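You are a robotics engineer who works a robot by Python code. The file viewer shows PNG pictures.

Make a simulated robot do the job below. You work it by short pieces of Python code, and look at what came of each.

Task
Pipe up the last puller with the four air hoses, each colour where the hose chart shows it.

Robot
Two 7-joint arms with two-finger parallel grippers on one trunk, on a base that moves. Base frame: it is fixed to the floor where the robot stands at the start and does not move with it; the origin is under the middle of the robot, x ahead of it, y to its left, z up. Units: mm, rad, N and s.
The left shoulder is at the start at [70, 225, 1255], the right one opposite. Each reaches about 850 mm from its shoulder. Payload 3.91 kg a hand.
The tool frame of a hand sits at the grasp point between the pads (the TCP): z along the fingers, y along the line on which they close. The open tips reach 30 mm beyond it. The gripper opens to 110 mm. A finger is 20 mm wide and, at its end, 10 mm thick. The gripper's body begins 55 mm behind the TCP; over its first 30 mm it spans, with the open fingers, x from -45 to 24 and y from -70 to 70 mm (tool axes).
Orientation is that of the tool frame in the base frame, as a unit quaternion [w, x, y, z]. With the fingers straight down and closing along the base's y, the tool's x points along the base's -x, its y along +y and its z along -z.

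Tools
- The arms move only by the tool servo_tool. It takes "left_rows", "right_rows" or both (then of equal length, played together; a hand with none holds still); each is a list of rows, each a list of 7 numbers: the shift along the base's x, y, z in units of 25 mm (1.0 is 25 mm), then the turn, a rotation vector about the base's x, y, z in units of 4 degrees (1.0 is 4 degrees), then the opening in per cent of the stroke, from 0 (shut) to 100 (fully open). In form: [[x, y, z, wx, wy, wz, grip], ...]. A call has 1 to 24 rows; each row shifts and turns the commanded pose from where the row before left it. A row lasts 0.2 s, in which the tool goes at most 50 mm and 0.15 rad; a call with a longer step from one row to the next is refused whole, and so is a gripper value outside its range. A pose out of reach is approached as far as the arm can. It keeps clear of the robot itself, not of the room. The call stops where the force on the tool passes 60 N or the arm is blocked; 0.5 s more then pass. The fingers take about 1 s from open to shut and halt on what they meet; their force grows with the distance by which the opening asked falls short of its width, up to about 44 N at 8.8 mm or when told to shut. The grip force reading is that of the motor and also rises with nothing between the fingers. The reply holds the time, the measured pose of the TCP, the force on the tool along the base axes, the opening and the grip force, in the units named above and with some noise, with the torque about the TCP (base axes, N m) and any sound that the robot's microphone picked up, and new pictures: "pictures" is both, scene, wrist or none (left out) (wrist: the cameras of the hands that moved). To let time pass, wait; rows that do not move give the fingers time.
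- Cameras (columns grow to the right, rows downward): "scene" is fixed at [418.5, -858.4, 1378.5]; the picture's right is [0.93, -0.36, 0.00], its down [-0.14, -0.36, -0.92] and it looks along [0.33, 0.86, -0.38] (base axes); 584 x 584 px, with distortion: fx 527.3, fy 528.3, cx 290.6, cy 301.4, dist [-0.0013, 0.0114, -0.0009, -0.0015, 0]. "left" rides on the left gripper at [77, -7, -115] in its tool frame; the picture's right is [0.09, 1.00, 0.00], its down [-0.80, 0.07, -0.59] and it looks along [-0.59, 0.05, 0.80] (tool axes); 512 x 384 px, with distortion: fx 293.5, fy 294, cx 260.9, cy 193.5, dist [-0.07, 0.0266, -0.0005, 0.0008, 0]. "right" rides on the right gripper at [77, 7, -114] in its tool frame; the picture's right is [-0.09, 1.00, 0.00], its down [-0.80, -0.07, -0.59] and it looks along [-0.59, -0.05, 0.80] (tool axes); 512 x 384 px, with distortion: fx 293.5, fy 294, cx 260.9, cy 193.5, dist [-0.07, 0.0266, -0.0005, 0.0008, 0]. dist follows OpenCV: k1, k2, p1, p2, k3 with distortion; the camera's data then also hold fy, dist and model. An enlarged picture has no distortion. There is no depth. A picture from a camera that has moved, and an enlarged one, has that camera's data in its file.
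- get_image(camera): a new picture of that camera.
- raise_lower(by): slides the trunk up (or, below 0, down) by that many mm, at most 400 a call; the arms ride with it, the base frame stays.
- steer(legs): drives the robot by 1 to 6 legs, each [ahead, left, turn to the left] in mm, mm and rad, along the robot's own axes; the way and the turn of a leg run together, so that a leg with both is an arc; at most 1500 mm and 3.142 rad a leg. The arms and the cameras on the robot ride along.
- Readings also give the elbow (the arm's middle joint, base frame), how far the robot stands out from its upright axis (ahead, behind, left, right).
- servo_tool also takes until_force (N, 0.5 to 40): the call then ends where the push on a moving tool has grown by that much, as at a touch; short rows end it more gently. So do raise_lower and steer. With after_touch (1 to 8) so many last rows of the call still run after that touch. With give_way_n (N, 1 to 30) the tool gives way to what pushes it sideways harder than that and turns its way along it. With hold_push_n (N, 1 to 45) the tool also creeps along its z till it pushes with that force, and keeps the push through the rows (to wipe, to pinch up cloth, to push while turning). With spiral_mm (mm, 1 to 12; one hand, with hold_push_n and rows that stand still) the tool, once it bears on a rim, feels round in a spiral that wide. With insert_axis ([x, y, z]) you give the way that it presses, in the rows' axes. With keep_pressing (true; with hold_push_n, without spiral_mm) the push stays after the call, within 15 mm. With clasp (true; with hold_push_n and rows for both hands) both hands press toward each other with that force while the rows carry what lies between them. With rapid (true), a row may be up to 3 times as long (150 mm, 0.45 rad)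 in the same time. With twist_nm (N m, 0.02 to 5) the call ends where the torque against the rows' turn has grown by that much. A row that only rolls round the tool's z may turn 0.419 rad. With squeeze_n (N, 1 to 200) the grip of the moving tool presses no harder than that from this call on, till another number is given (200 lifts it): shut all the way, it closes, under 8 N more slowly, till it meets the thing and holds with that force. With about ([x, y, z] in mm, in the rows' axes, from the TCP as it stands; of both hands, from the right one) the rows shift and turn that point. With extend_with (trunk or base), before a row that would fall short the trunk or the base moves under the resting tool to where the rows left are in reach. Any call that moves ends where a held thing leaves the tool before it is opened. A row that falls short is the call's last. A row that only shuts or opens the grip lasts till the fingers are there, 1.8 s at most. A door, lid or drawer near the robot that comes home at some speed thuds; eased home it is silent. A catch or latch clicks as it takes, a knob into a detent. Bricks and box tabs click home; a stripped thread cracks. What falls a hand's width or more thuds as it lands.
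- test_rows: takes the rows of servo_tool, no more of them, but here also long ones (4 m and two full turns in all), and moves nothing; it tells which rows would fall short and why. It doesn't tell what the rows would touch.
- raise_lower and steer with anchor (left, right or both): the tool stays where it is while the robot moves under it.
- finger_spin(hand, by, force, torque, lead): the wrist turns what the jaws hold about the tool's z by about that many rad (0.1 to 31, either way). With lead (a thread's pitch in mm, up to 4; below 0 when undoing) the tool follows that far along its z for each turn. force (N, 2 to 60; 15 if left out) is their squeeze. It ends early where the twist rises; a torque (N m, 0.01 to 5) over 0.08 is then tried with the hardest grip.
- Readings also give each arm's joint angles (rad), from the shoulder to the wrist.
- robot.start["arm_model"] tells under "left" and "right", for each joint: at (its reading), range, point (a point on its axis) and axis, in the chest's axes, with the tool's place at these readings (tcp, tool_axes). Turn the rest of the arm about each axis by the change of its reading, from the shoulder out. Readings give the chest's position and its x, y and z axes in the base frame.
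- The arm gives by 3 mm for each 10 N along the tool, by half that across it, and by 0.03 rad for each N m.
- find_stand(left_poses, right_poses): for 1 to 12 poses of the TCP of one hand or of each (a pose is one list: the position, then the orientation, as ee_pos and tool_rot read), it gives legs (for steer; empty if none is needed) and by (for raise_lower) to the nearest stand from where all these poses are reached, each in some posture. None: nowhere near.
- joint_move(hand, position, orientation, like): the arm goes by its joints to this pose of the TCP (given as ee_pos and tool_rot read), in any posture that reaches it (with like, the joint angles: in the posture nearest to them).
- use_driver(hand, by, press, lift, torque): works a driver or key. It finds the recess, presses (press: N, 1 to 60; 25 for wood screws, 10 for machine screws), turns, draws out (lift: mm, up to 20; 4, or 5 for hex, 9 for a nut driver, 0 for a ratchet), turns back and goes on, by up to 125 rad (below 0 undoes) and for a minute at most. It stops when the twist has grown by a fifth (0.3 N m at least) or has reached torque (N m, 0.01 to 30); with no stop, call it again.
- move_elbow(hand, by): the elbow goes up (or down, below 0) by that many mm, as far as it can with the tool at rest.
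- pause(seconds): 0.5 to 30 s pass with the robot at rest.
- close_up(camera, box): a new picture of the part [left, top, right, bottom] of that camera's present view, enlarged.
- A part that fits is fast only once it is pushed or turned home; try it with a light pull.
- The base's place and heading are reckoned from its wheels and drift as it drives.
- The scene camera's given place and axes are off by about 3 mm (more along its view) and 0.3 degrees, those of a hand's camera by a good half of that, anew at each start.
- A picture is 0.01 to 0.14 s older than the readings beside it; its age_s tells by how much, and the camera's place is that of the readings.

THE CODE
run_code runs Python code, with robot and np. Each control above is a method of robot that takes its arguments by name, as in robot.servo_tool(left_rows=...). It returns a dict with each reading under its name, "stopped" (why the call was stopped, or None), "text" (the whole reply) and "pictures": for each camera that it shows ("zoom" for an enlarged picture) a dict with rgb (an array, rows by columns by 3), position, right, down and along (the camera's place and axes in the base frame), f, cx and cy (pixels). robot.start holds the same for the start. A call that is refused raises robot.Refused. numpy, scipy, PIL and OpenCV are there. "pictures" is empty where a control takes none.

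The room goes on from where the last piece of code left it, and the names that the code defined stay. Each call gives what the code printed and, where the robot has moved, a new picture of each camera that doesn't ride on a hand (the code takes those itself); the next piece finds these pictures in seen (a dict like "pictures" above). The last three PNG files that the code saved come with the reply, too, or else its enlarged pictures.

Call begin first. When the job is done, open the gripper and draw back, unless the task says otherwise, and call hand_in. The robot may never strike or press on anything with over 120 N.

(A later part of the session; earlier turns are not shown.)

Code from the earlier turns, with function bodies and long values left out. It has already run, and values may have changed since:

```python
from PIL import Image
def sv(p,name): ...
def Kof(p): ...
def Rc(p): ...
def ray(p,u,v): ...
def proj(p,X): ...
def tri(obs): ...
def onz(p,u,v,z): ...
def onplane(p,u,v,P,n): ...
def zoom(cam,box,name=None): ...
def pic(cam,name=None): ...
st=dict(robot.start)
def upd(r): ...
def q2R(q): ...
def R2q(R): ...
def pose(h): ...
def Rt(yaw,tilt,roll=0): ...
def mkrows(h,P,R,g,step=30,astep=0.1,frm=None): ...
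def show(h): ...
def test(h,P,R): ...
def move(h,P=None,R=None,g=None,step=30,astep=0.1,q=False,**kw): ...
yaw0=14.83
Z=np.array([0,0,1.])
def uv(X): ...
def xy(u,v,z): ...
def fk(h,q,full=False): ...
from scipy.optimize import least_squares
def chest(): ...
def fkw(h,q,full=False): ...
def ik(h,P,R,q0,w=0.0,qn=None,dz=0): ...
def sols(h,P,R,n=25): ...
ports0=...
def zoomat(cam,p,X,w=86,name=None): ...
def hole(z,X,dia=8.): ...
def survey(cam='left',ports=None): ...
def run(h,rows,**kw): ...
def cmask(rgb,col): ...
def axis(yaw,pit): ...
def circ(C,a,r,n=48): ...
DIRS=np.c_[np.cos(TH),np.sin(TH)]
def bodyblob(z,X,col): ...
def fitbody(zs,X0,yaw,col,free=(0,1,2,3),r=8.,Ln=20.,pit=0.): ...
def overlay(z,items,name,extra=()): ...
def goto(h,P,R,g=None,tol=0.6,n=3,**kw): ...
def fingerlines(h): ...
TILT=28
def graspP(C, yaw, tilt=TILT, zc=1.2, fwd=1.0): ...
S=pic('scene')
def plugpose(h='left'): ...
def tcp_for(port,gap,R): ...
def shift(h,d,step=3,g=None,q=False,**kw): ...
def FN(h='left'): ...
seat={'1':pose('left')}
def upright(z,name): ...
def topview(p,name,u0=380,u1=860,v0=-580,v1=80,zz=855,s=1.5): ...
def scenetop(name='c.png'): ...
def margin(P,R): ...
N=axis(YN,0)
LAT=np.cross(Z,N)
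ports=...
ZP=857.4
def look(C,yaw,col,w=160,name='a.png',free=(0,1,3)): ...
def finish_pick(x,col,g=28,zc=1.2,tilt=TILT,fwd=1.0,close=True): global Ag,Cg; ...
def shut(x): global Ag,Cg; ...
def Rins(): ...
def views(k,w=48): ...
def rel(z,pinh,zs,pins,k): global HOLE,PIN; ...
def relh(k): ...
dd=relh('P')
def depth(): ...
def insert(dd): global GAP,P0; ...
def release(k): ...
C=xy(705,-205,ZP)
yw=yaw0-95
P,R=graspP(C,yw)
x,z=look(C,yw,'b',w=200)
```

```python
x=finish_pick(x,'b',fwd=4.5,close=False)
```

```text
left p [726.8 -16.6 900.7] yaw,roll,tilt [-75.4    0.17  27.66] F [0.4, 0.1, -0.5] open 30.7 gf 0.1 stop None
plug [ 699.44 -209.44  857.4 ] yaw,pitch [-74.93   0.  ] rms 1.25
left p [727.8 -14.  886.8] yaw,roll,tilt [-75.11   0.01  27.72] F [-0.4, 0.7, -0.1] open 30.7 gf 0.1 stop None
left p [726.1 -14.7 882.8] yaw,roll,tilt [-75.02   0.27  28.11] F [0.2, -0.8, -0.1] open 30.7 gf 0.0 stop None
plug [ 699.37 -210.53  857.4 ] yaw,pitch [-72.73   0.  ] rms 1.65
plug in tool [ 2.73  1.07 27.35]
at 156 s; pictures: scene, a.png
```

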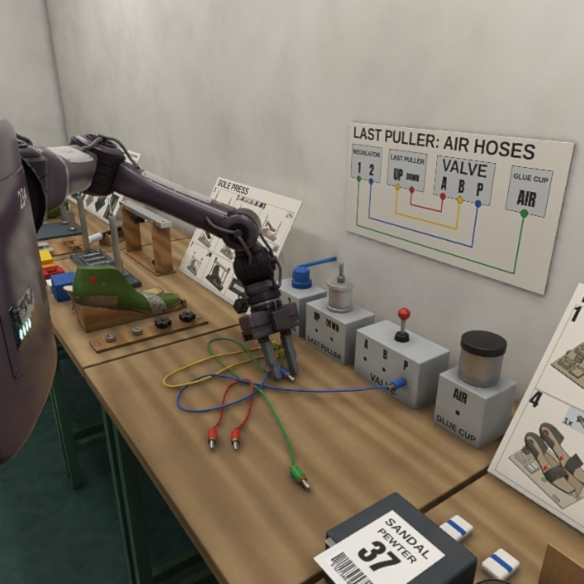

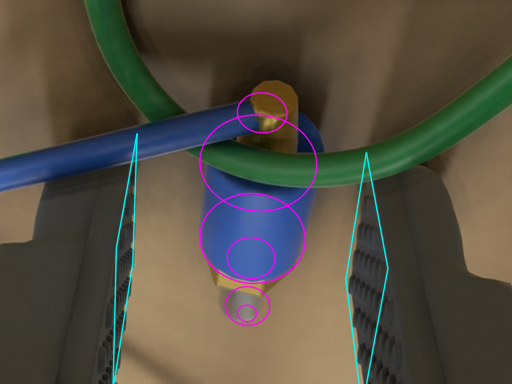

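```python
x[3]=-75; shut(x)
zpick=pose('left')[0][2]
shift('left',Z*35,step=6)
move('left',xy(610,-290,918),Rt(yaw0-100,28),step=8)
scenetop(); p=pic('left','a.png')
```

```text
left p [725.9 -14.7 882.8] yaw,roll,tilt [-74.86   0.23  28.1 ] F [0.0, 0.4, -0.2] open 13.4 gf 43.5 stop None
[ 2.68 -0.5  27.37] [-0.88  0.    0.47]
left p [726.1 -14.1 915.1] yaw,roll,tilt [-74.86   0.23  28.1 ] F [0.2, 0.2, 0.1] open 13.4 gf 44.1 stop None
left p [ 664.3 -124.7  919.2] yaw,roll,tilt [-84.89  -0.26  27.82] F [1.1, 1.3, -0.3] open 13.4 gf 43.4 stop None
at 162 s; pictures: scene, b.png, c.png, a.png
```

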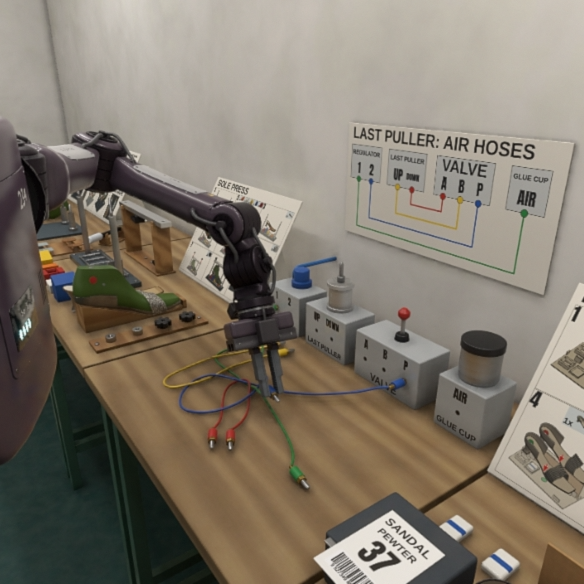

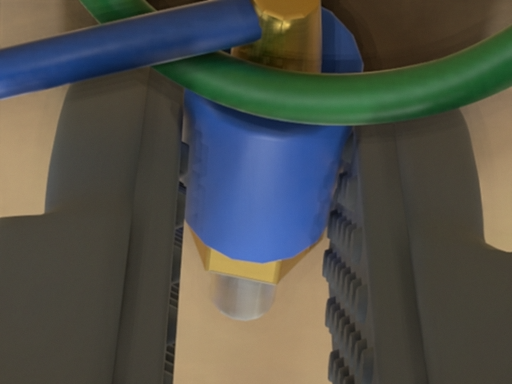

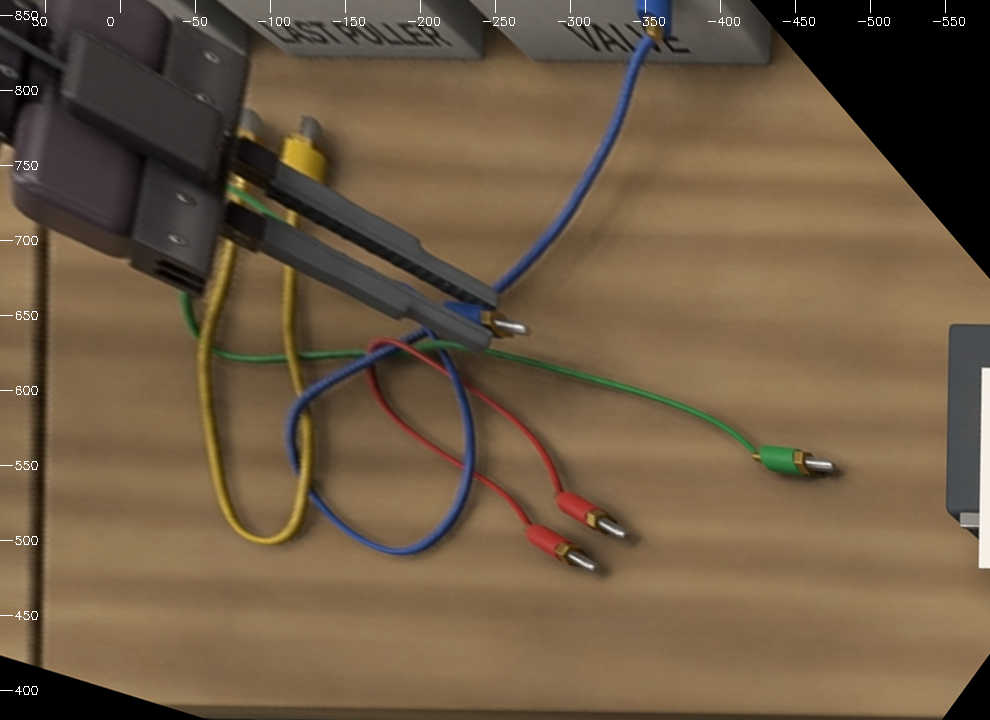

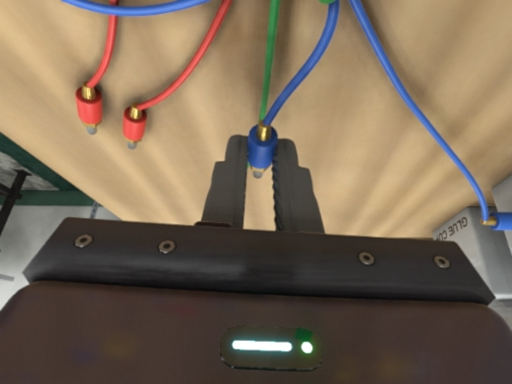

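```python
R=Rt(yaw0-85,28)
move('left',xy(650,-345,912),R,step=8)
move('left',xy(650,-340,890),R,step=5)
r=move('left',xy(650,-340,zpick),R,step=1.5,until_force=3)
shift('left',[0,0,0],g=28)
shift('left',Z*40,step=6)
move('left',xy(660,-200,1010),Rt(yaw0-20,15),step=25)
p=pic('left','a.png'); zoom('left',[180,0,460,210],'b.png'); scenetop()
```

```text
left p [ 717.1 -168.4  914.2] yaw,roll,tilt [-70.57   0.09  28.59] F [0.8, 0.7, -0.6] open 13.4 gf 44.2 stop None
left p [ 715.1 -160.7  889. ] yaw,roll,tilt [-69.94  -0.02  27.85] F [0.8, 0.3, -0.4] open 13.4 gf 44.8 stop None
left p [ 716.8 -162.7  883.1] yaw,roll,tilt [-70.03   0.    27.83] F [-0.2, 0.3, 0.1] open 13.4 gf 44.0 stop None
left p [ 717.2 -162.3  883.4] yaw,roll,tilt [-70.45   0.04  27.74] F [0.4, -0.3, -0.8] open 30.4 gf 0.2 stop None
left p [ 715.7 -162.7  921.6] yaw,roll,tilt [-70.45   0.04  27.74] F [-0.7, -0.3, 0.3] open 30.4 gf 0.2 stop None
left p [ 689.   -25.  1012.5] yaw,roll,tilt [-4.97 -0.04 14.95] F [-0.2, -0.2, -0.2] open 30.4 gf 0.1 stop None
at 173 s; pictures: scene, a.png, b.png, c.png
```

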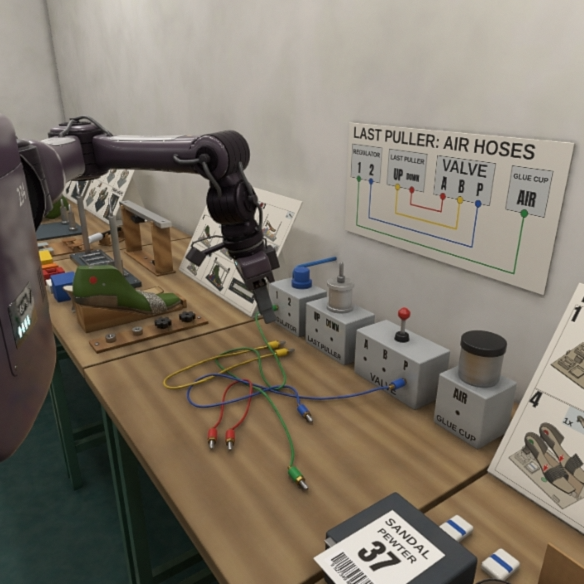

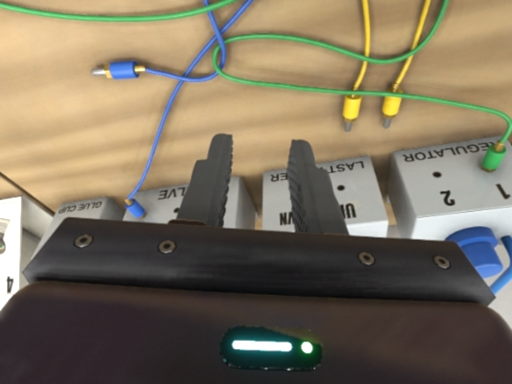

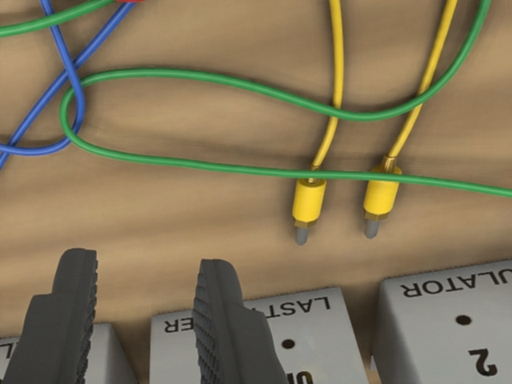

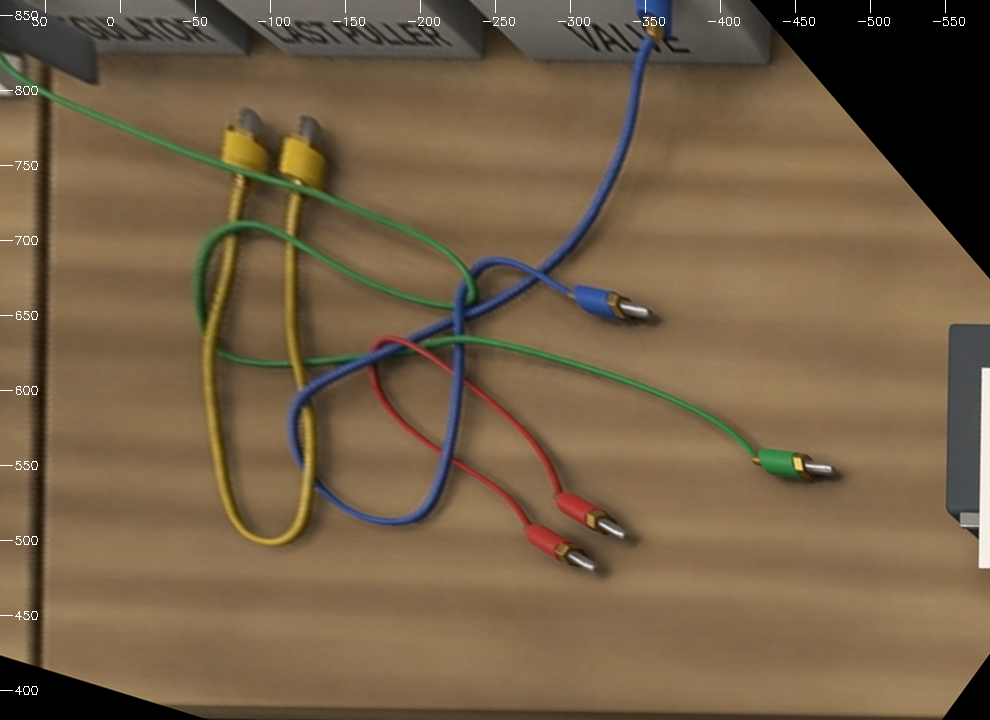

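```python
C=onz(p,352,107,ZP); print(uv(C)); yw=yaw0-10
P,R=graspP(C,yw)
move('left',P+70*Z,R,step=25); print(st['left_joint angles'])
x,z=look(C,yw,'y',w=200)
Image.fromarray((cmask(z['rgb'],'y')*255).astype(np.uint8)).save('b.png')
```

```text
[ 743.14 -135.72  857.4 ]
left p [740.8  57.2 950.8] yaw,roll,tilt [ 5.    0.18 27.69] F [0.0, 0.2, -0.6] open 30.4 gf 0.0 stop None
[1.47, 1.58, -1.714, 1.974, -0.923, -0.36, 2.079]
plug [ 744.96 -135.72  857.4 ] yaw,pitch [4.64 0.  ] rms 0.24
at 175 s; pictures: scene, a.png, b.png
```

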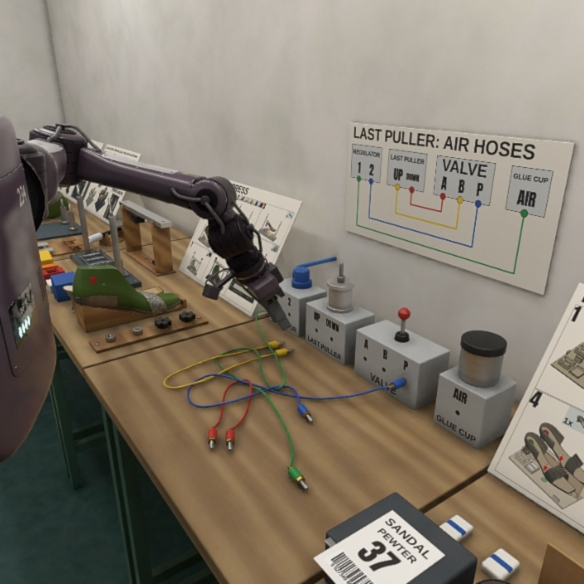

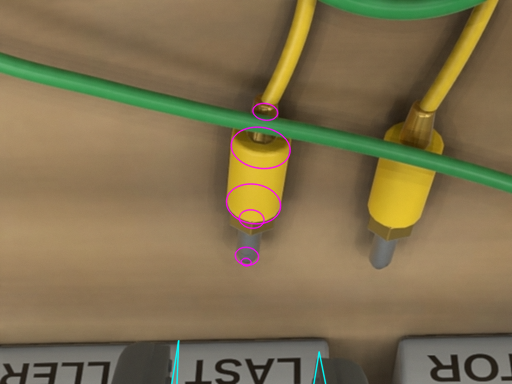

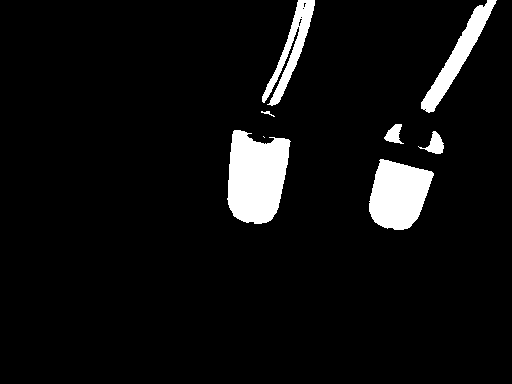

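```python
SECT=38
def fitbody(zs,X0,yaw,col,free=(0,1,2,3),r=8.,Ln=20.,pit=0.):
    ob=[bodyblob(z,X0,col) for z in zs]; x0=np.r_[X0,yaw,pit,r,Ln]; free=list(free)
    ws=[]
    for z in zs:
        a=axis(yaw,pit); d=proj(z,X0+10*a)-proj(z,X0-10*a); d/=np.linalg.norm(d)
        if a@(X0-z['position'])>0: d=-d
        ws.append(np.where(DIRS@d>np.cos(np.radians(SECT)),0.1 if SECT<50 else 0.,1.))
    def f(y):
        x=x0.copy();x[free]=y;a=axis(x[3],x[4]);pts=np.r_[circ(x[:3]+a*x[6]/2,a,x[5]),circ(x[:3]-a*x[6]/2,a,x[5])]
        return np.concatenate([w*((proj(z,pts)@DIRS.T).max(0)-h)/s for z,(h,s),w in zip(zs,ob,ws)])
    s=least_squares(f,x0[free],loss='soft_l1',f_scale=.3); x=x0.copy();x[free]=s.x
    return x,float(np.sqrt(np.mean(s.fun**2)))
def finish_pick(x,col,g=28,zc=0.8,tilt=TILT,fwd=1.0,close=True,occl=False):
    global SECT
    SECT=95 if occl else 38; fr=(0,1) if occl else (0,1,3)
    P,R=graspP(x[:3],x[3],tilt=tilt,zc=zc,fwd=fwd)
    goto('left',P+20*Z,R,g=g,step=15)
    x,z=look(x[:3],x[3],col,w=140,free=fr)
    P,R=graspP(x[:3],x[3],tilt=tilt,zc=zc,fwd=fwd); P=P+R[:,1]*0.6
    goto('left',P+6*Z,R,step=6,tol=0.8,n=2)
    r=move('left',P,R,step=2,until_force=4)
    x,z=look(x[:3],x[3],col,w=128,free=fr)
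    p,T=pose('left'); print('plug in tool',T.T@(x[:3]-p)); SECT=38
    if close: shut(x)
    return x
x=finish_pick(x,'y',close=False,occl=True,g=26)
_=zoomat('scene',S,x[:3],w=64,name='b.png')
```

```text
left p [742.4  59.3 900.6] yaw,roll,tilt [ 4.92  0.31 27.92] F [-0.2, -0.5, -1.2] open 28.2 gf 0.1 stop None
plug [ 742.2  -135.07  857.4 ] yaw,pitch [4.64 0.  ] rms 0.24
left p [740.4  56.  887.2] yaw,roll,tilt [ 4.56  0.29 27.81] F [-0.2, 0.5, -0.6] open 28.2 gf 0.1 stop None
left p [737.7  58.6 883.2] yaw,roll,tilt [ 4.89 -0.27 27.78] F [-0.2, -0.4, -0.1] open 28.2 gf 0.0 stop None
plug [ 742.99 -134.46  857.4 ] yaw,pitch [4.64 0.  ] rms 0.15
plug in tool [-1.28  0.43 29.83]
at 183 s; pictures: scene, a.png, b.png
```

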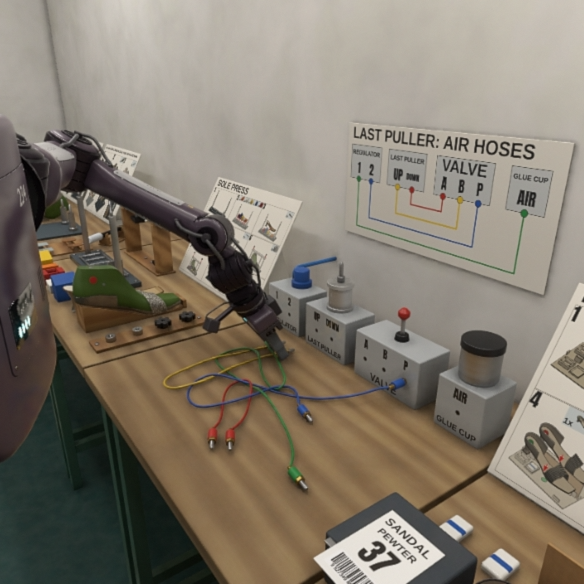

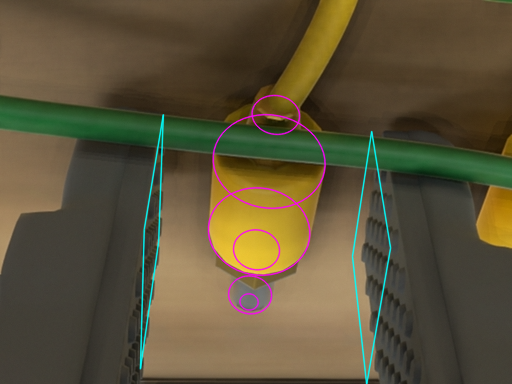

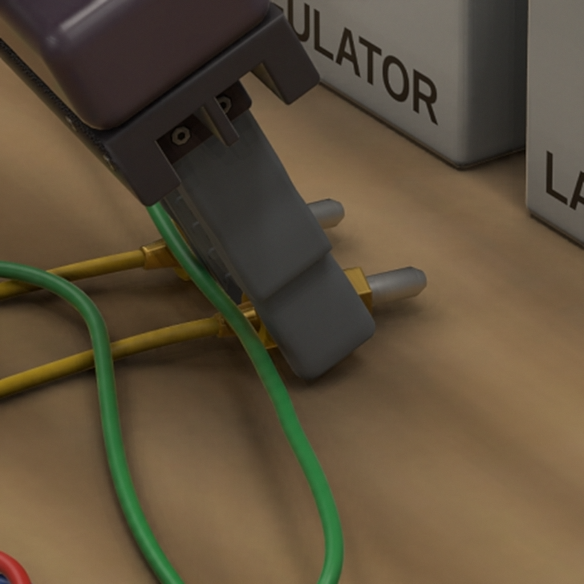

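```python
shift('left',-Z*3.5+axis(x[3],0)*1.5,step=0.7,until_force=2.5)
SECT=95; x,z=look(x[:3],x[3],'y',w=128,free=(0,1)); SECT=38
p,T=pose('left'); print('plug in tool',T.T@(x[:3]-p))
shut(x)
```

```text
STOPPED stopped in row 6 (left hand): the force on the tool changed by as much as was asked; the commanded pose now lies on the row's line, as far along as the tool got
left p [740.1  58.9 881.1] yaw,roll,tilt [ 4.78 -0.24 27.78] F [0.8, 0.3, 0.2] open 28.1 gf 0.1 stop stopped in row 6 (left hand): the force on the tool changed by as much as was asked; the commanded pose now lies on the row's line, as far along as the tool got
plug [ 744.41 -135.39  857.4 ] yaw,pitch [4.64 0.  ] rms 0.15
plug in tool [-1.5  -0.33 27.58]
left p [739.7  59.  881. ] yaw,roll,tilt [ 5.03 -0.18 27.68] F [0.8, -0.2, -0.5] open 13.7 gf 43.6 stop None
[-1.94 -0.5  27.67] [-0.89  0.    0.46]
at 185 s; pictures: scene, a.png, b.png
```

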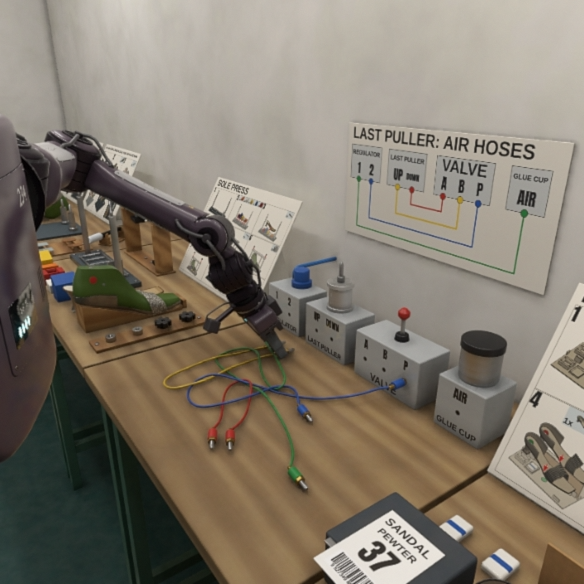

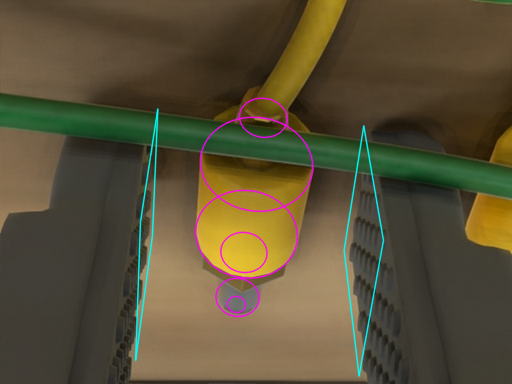

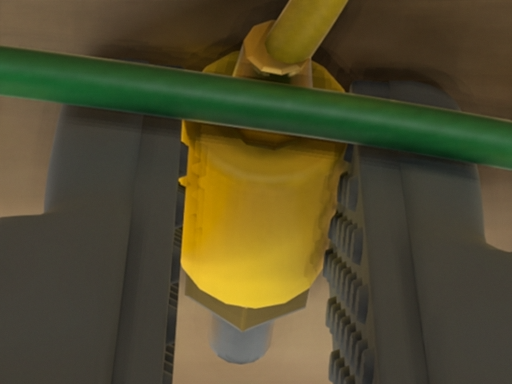

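```python
R=Rins()
shift('left',Z*15+N*5,step=5)
move('left',xy(745,-230,915),Rt(yaw0-12,28),step=8)
move('left',tcp_for(ports['B'],24,R)+12*Z,R,step=8)
goto('left',tcp_for(ports['B'],17,R),R,step=5); print(st['left_joint angles'])
z,zs=views('B'); scenetop()
```

```text
left p [743.6  59.7 895.3] yaw,roll,tilt [ 4.89 -0.26 27.67] F [-0.2, -0.4, -1.1] open 13.7 gf 44.1 stop None
left p [777.5 -31.2 916.2] yaw,roll,tilt [ 2.94 -0.03 28.24] F [0.8, 1.2, 0.3] open 13.7 gf 43.3 stop None
left p [ 814.5 -150.9  929.5] yaw,roll,tilt [13.45  0.37 27.53] F [-0.4, -0.3, -0.4] open 13.7 gf 44.0 stop None
left p [ 820.7 -147.9  918.9] yaw,roll,tilt [13.99  0.08 27.89] F [0.3, 0.4, -0.7] open 13.7 gf 43.9 stop None
[1.412, 0.819, -1.662, 1.667, -1.176, -0.581, 2.719]
at 194 s; pictures: scene, a.png, b.png, c.png
```

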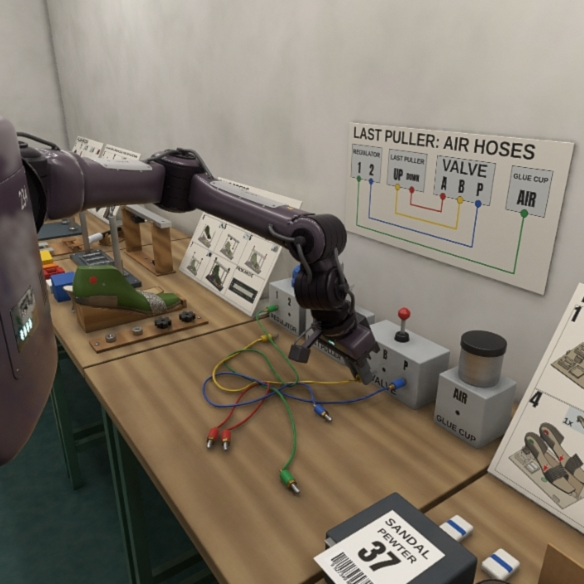

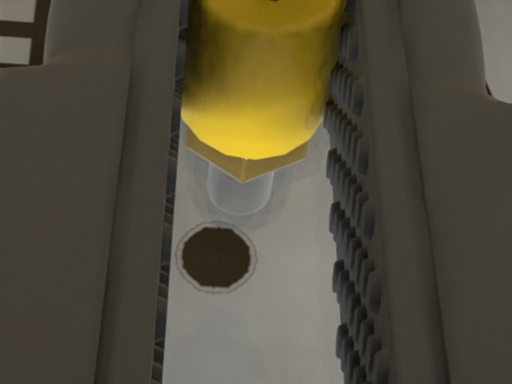

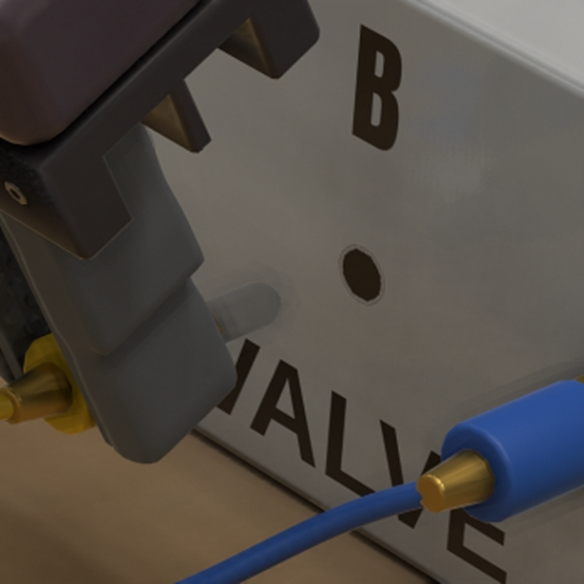

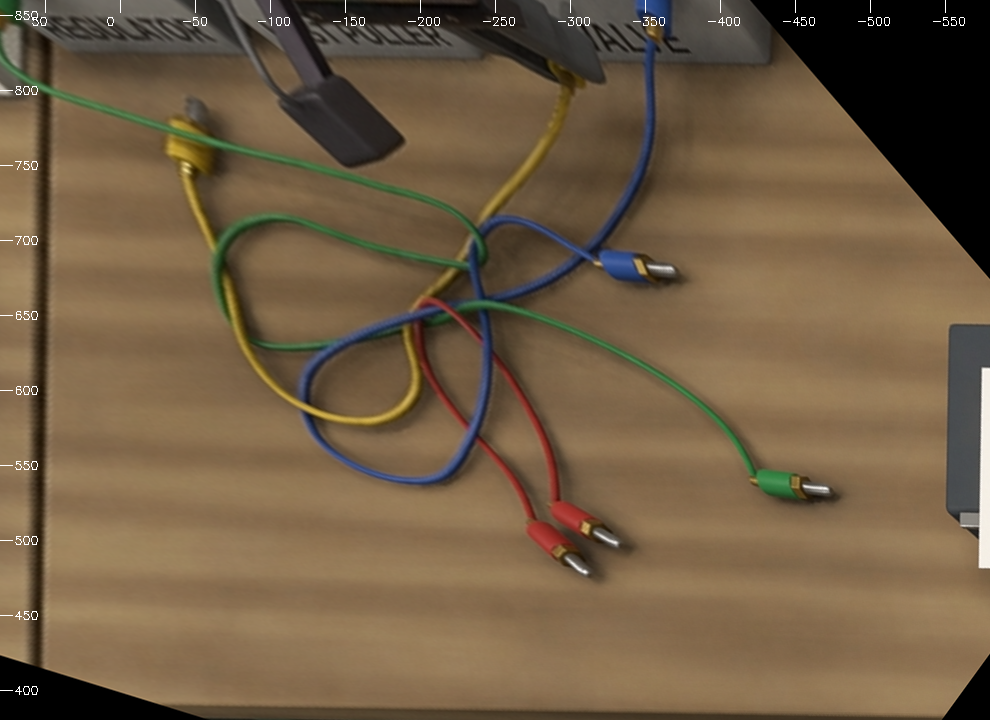

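```python
dd=rel(z,(240,182),zs,(260,305),'B')
shift('left',N*(dd@N-15)+LAT*(dd@LAT)+Z*dd[2],step=2)
dd=relh('B')
if abs(dd@LAT)<1.5 and abs(dd[2])<1.5: ok=insert(dd)
z,zs=views('B')
```

```text
hole-pin: along 19.31 lat -1.65 z -0.30 [0.12, 0.12] pin in tool [-27.75   1.04  40.62] cam [ -2.31  -8.33 188.15] hole [ 818.32 -354.57  895.68] [7.16 8.1 ]
left p [ 824.1 -146.2  919. ] yaw,roll,tilt [13.99  0.08 27.89] F [0.3, 0.4, -0.8] open 13.7 gf 44.2 stop None
hand only: along 13.27 lat -0.40 z 0.23 [6.65 8.17]
depth 12.3 [-3.5  2.1 -0.1]
depth 13.8 [-5.09  0.23 -2.6 ] [-0.01, 0.24, 0.03]
depth 16.2 [-7.99  3.11  0.  ] [0.01, 0.2, 0.1]
depth 16.3 [-11.09   3.05  -1.3 ] [-0.01, 0.3, 0.1]
  !! heard: snap
depth 20.7 [-8.74  2.99 -1.6 ] [-0.03, 0.24, 0.08]
depth 20.8 [-12.69   2.83  -0.7 ] [0.0, 0.29, 0.16]
depth 20.8 [-19.51   4.83   1.8 ] [0.04, 0.3, 0.13]
depth 20.9 [-23.08   4.99   1.9 ] [0.01, 0.37, 0.18]
at 206 s; pictures: scene, a.png, b.png
```

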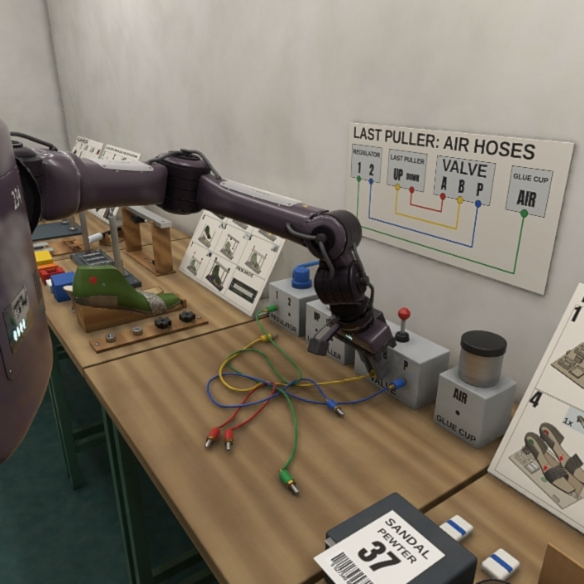

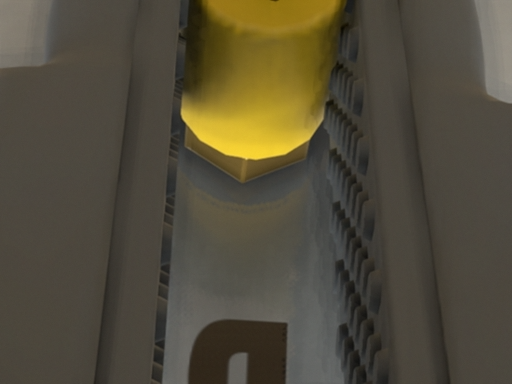

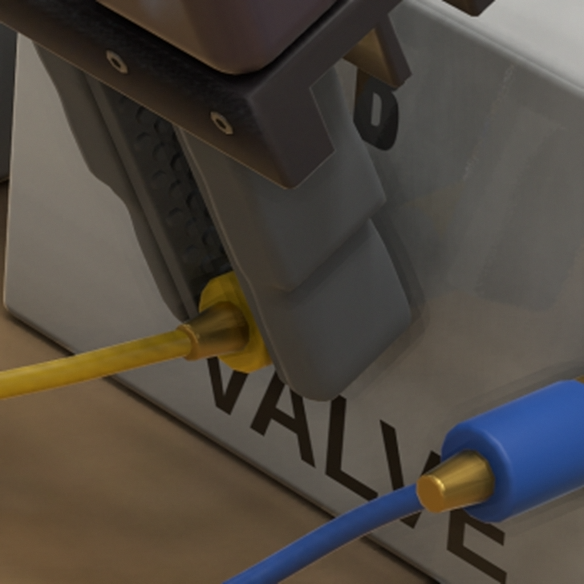

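```python
release('B')
move('left',xy(670,-110,1010),Rt(yaw0-10,18),step=25)
zs=zoomat('scene',S,np.array(ports0['B'])-N*15,w=64,name='a.png')
p=pic('left','b.png'); scenetop()
```

```text
pull: moved -0.5 [ 5.26  0.45 -1.8 ]
reseat -0.2 [-9.88  2.96  0.7 ]
left p [ 806.6 -154.2  994.6] yaw,roll,tilt [14.02 -0.24 27.48] F [-0.3, -0.3, -0.6] open 30.6 gf 0.0 stop None
left p [ 675.    67.4 1009.6] yaw,roll,tilt [ 4.86 -0.09 18.32] F [-0.4, -0.3, 1.4] open 30.6 gf 0.1 stop None
at 219 s; pictures: scene, a.png, b.png, c.png
```

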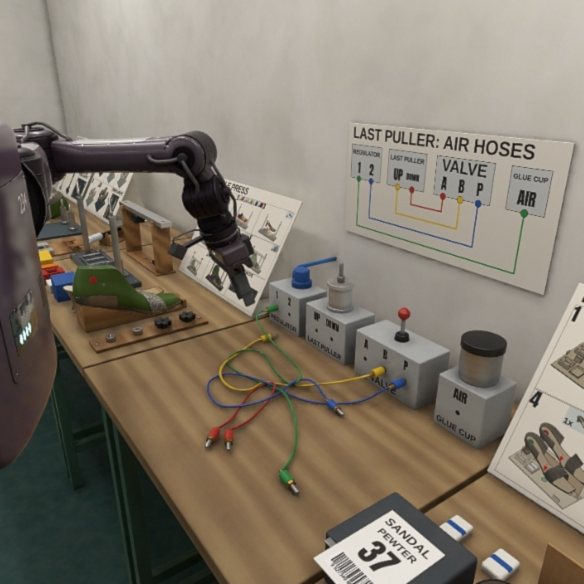

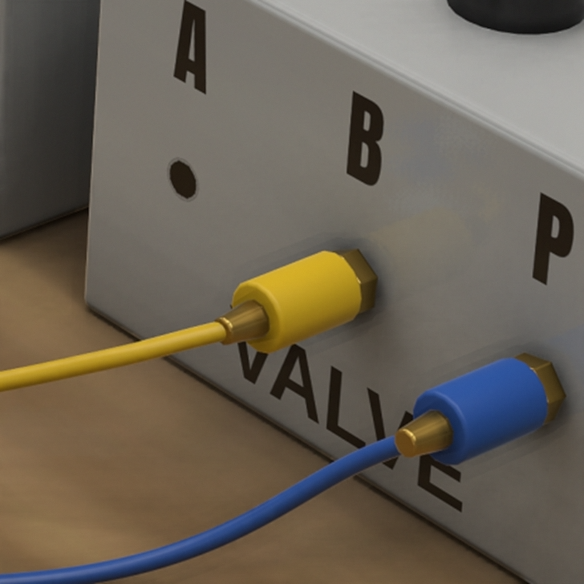

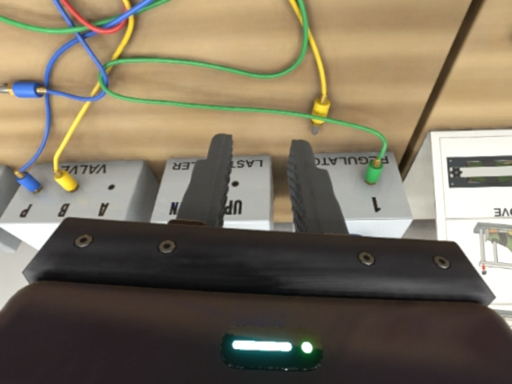

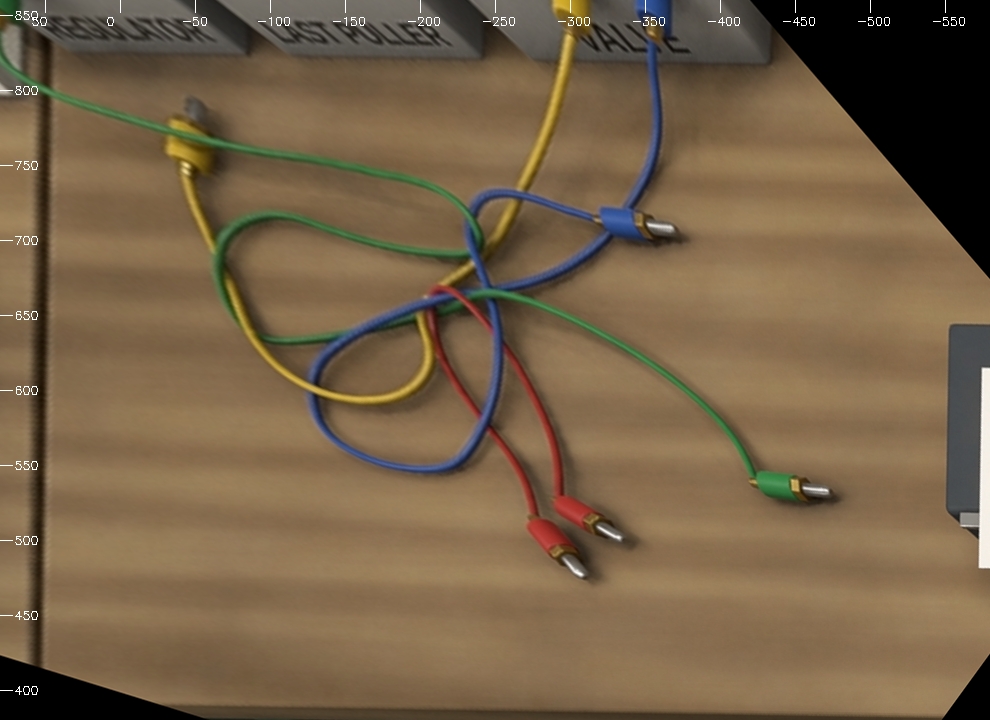

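```python
zs=zoom('scene',[225,290,321,386],'a.png'); zs=dict(zs); zs['position']=zs['position']-xy(1,-3,-4.5)
for k in ['2','UP']: print(k,proj(zs,ports[k]),hole(zs,ports[k]))
zh=zoom('left',[256,80,384,176],'b.png')
mh=cmask(zh['rgb'],'g'); ms=cmask(zs['rgb'],'g')
for cx in (100,180,260,340,420):
    ys=np.nonzero(mh[60:300,cx])[0]+60
    hits=[]
    for h in np.arange(850,900,0.5):
        X=onz(zh,cx,ys.mean(),h); c=np.round(proj(zs,X)).astype(int)
        if 0<=c[0]<584 and 0<=c[1]<584 and ms[c[1],c[0]]: hits.append(uv(X))
    print(cx,np.mean(hits,0) if hits else None,len(hits))
print(uv(onz(p,320,111,ZP)))
```

```text
2 [395.12 155.59] (np.float64(3.2738850723086954), np.float64(390.390625), np.float64(148.16145833333334), array([4.2 , 8.08]))
UP [561.83 252.79] (np.float64(3.4697926241791985), np.float64(556.1428571428571), np.float64(244.60084033613447), array([4.57, 8.06]))
100 [ 748.13 -100.08  864.  ] 57
180 [754.01 -80.11 862.5 ] 51
260 [759.43 -59.83 863.  ] 53
340 [761.71 -40.26 868.25] 44
420 [764.81 -20.87 873.  ] 39
[754.51 -61.47 857.4 ]
at 219 s; pictures: a.png, b.png
```

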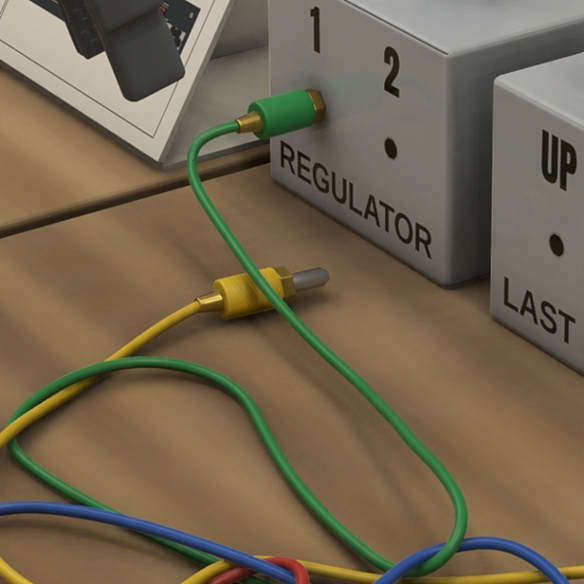

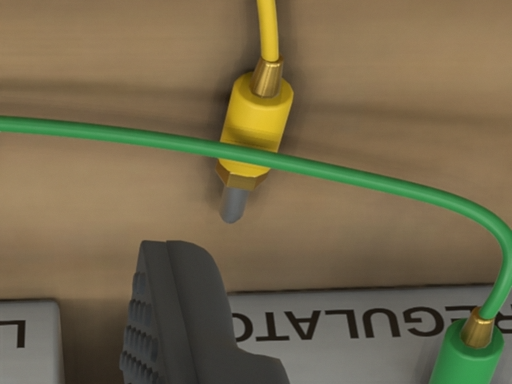

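```python
C=xy(754.5,-61.5,ZP); 
tip=onz(zh,232,214,ZP); rear=onz(zh,269,62,ZP); d=tip-rear; yw=np.degrees(np.arctan2(d[1],d[0])); C=tip-axis(yw,0)*29; print(uv(C),yw,np.linalg.norm(d))
P,R=graspP(C,yw,zc=0.8); a=axis(yw,0)
move('left',P+a*22+60*Z,R,g=27,step=20); print(st['left_joint angles'])
goto('left',P+a*22+22*Z,R,step=8)
p=pic('left'); z=zoomat('left',p,C+a*10,w=160); overlay(z,[(C,a)],'a.png',fingerlines('left'))
_=zoom('scene',[225,290,321,386],'b.png')
```

```text
[755.04 -61.5  857.4 ] 7.813682362747571 48.986622374791466
left p [755.5 134.5 943.6] yaw,roll,tilt [ 7.96  0.15 27.97] F [0.2, 0.9, -0.2] open 30.6 gf 0.0 stop None
[1.393, 1.627, -1.642, 1.791, -0.869, -0.241, 1.937]
left p [754.1 136.9 902.5] yaw,roll,tilt [ 7.99 -0.23 28.2 ] F [-1.1, 0.3, 0.5] open 30.6 gf 0.1 stop None
at 224 s; pictures: scene, a.png, b.png
```

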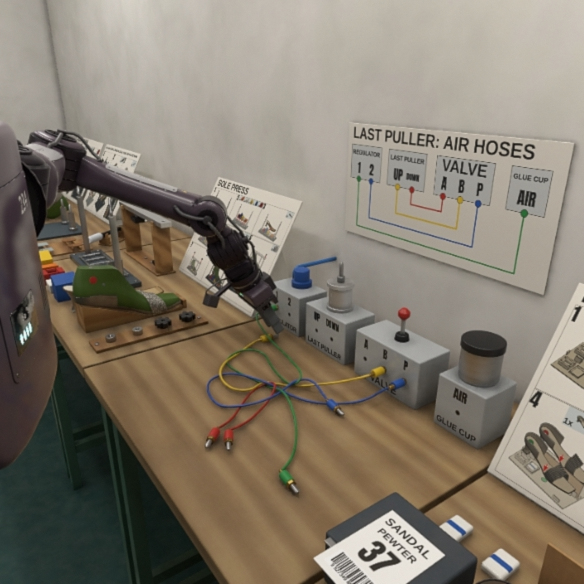

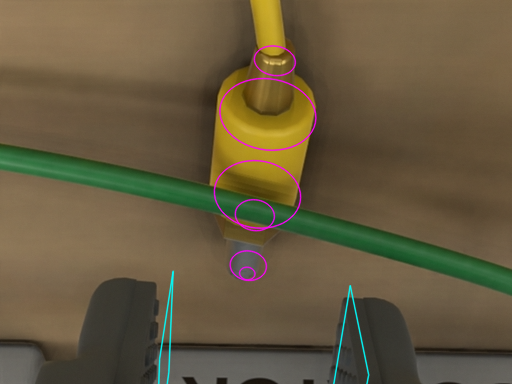

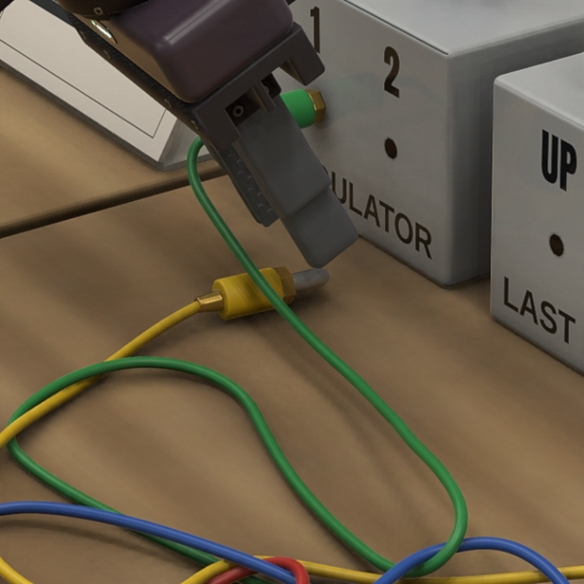

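```python
shift('left',-Z*19,step=3,until_force=4)
shift('left',-a*22,step=3,until_force=5)
SECT=95; x,z=look(C,yw,'y',w=128,free=(0,1)); SECT=38
p,T=pose('left'); print('plug in tool',T.T@(x[:3]-p))
_=zoom('scene',[225,290,321,386],'b.png')
```

```text
left p [753.4 135.6 884.3] yaw,roll,tilt [ 7.87 -0.2  28.17] F [0.0, 0.7, 0.6] open 30.6 gf 0.0 stop None
left p [731.2 133.  884.8] yaw,roll,tilt [ 8.01 -0.13 28.31] F [0.9, 0.2, 0.6] open 30.6 gf 0.5 stop None
plug [754.44 -62.19 857.4 ] yaw,pitch [7.81 0.  ] rms 0.20
plug in tool [ 0.77 -1.92 30.71]
at 228 s; pictures: scene, a.png, b.png
```

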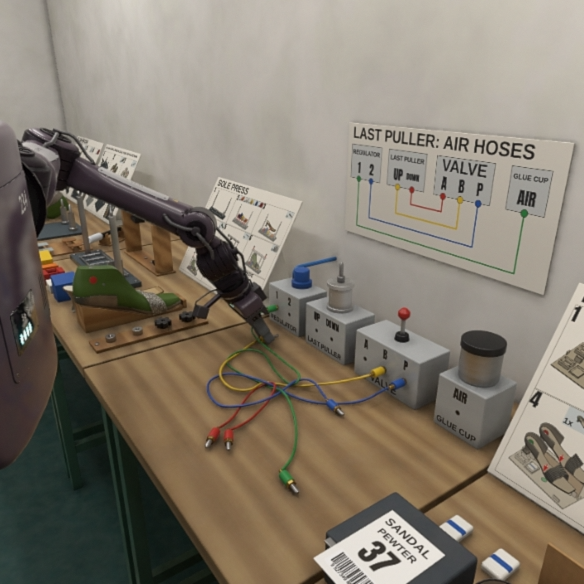

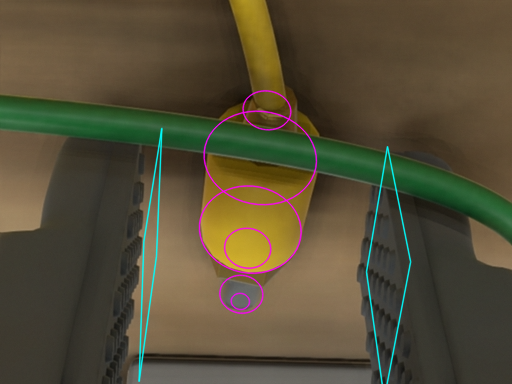

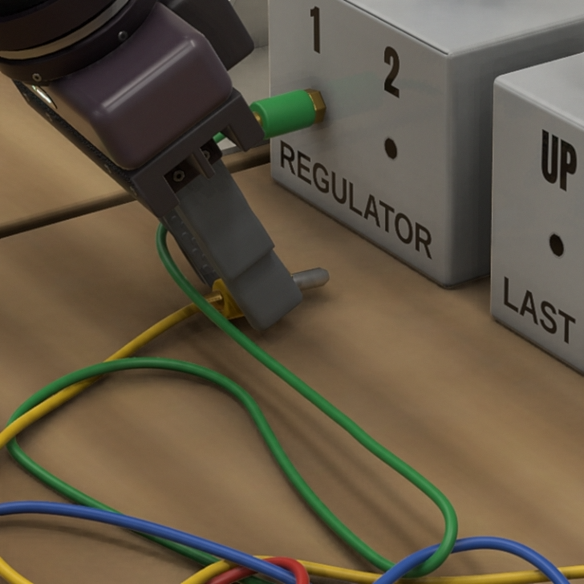

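```python
shift('left',-Z*5,step=0.7,until_force=2.5)
shut(x)
R=Rins()
shift('left',Z*12,step=4)
move('left',tcp_for(ports['UP'],30,R)-10*Z+LAT*25,R,step=8)
goto('left',tcp_for(ports['UP'],17,R),R,step=5); print(st['left_joint angles'])
z,zs=views('UP'); scenetop()
```

```text
left p [731.6 131.4 880.1] yaw,roll,tilt [ 7.9  -0.1  28.32] F [1.6, 0.8, 0.9] open 30.6 gf 0.1 stop None
left p [731.2 131.7 880.1] yaw,roll,tilt [ 7.87 -0.21 28.31] F [0.4, 0.6, 0.0] open 13.2 gf 43.9 stop None
[-1.62 -0.5  26.66] [-0.88  0.    0.47]
left p [731.9 131.1 891.9] yaw,roll,tilt [ 7.87 -0.21 28.31] F [-0.4, -0.9, 0.5] open 13.2 gf 44.3 stop None
left p [754.4  69.3 908.5] yaw,roll,tilt [13.95 -0.01 27.73] F [0.5, 0.7, 0.3] open 13.2 gf 44.0 stop None
left p [774.7  46.7 919. ] yaw,roll,tilt [14.1  -0.01 28.35] F [-0.6, 0.9, 0.2] open 13.2 gf 44.0 stop None
[1.306, 1.412, -1.613, 1.843, -0.904, -0.459, 2.255]
at 238 s; pictures: scene, a.png, b.png, c.png
```

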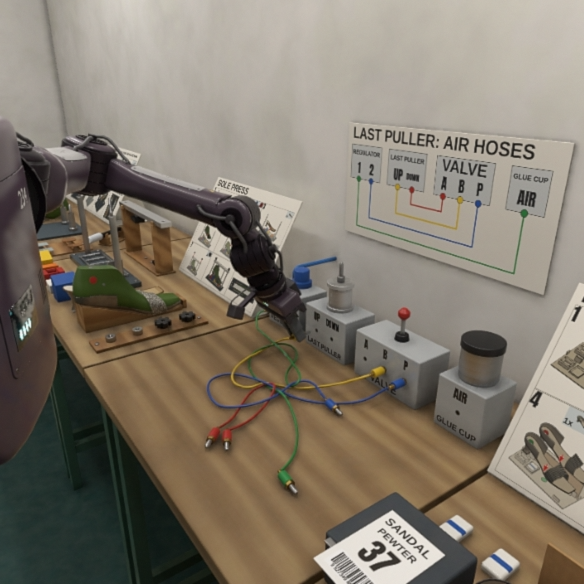

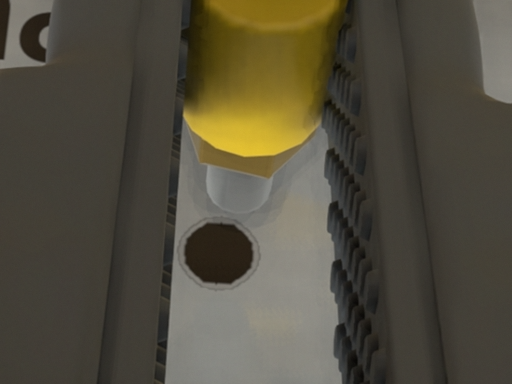

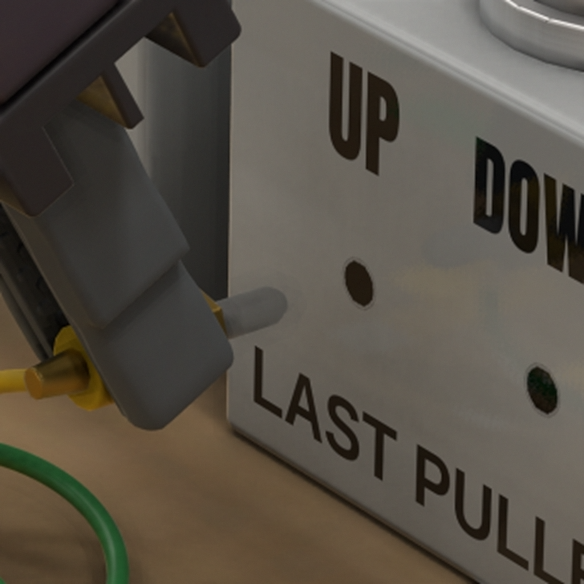

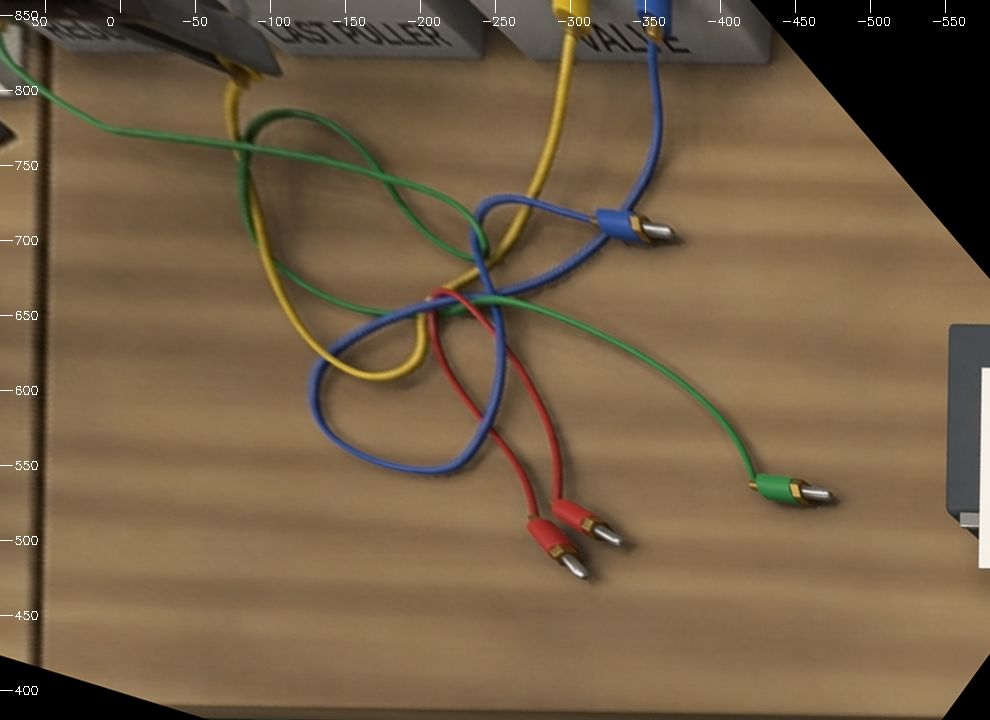

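```python
dd=rel(z,(238.5,180),zs,(268,307),'UP')
shift('left',N*(dd@N-15)+LAT*(dd@LAT)+Z*dd[2],step=2)
dd=relh('UP')
if abs(dd@LAT)<1.5 and abs(dd[2])<1.5: ok=insert(dd)
z,zs=views('UP')
```

```text
hole-pin: along 18.86 lat -1.11 z -0.20 [0.02, 0.02] pin in tool [-24.84  -1.08  42.25] cam [ -2.46  -8.59 186.97] hole [ 821.6  -156.17  893.42] [7.16 8.06]
left p [777.4  46.6 918. ] yaw,roll,tilt [14.02  0.19 27.9 ] F [0.2, -0.3, -1.5] open 13.2 gf 44.0 stop None
hand only: along 15.97 lat 0.10 z 0.03 [7.24 8.01]
depth 8.6 [-3.06  0.55  0.3 ]
depth 10.6 [-5.04  0.01  0.5 ] [-0.01, 0.08, 0.06]
depth 11.2 [-8.36 -1.33  1.5 ] [-0.01, 0.15, 0.0]
  !! heard: snap
depth 15.6 [-8.44  0.44  3.1 ] [-0.02, 0.11, 0.0]
depth 16.0 [-9.85  1.41  3.9 ] [-0.03, 0.14, -0.01]
depth 16.2 [-14.29   1.37   4.3 ] [-0.02, 0.2, 0.09]
depth 16.3 [-16.18  -0.01   3.2 ] [-0.08, 0.31, 0.07]
depth 16.4 [-20.14   1.89   5.5 ] [-0.04, 0.35, 0.09]
depth 16.5 [-25.47   0.33   5.8 ] [-0.12, 0.44, 0.08]
at 249 s; pictures: scene, a.png, b.png
```

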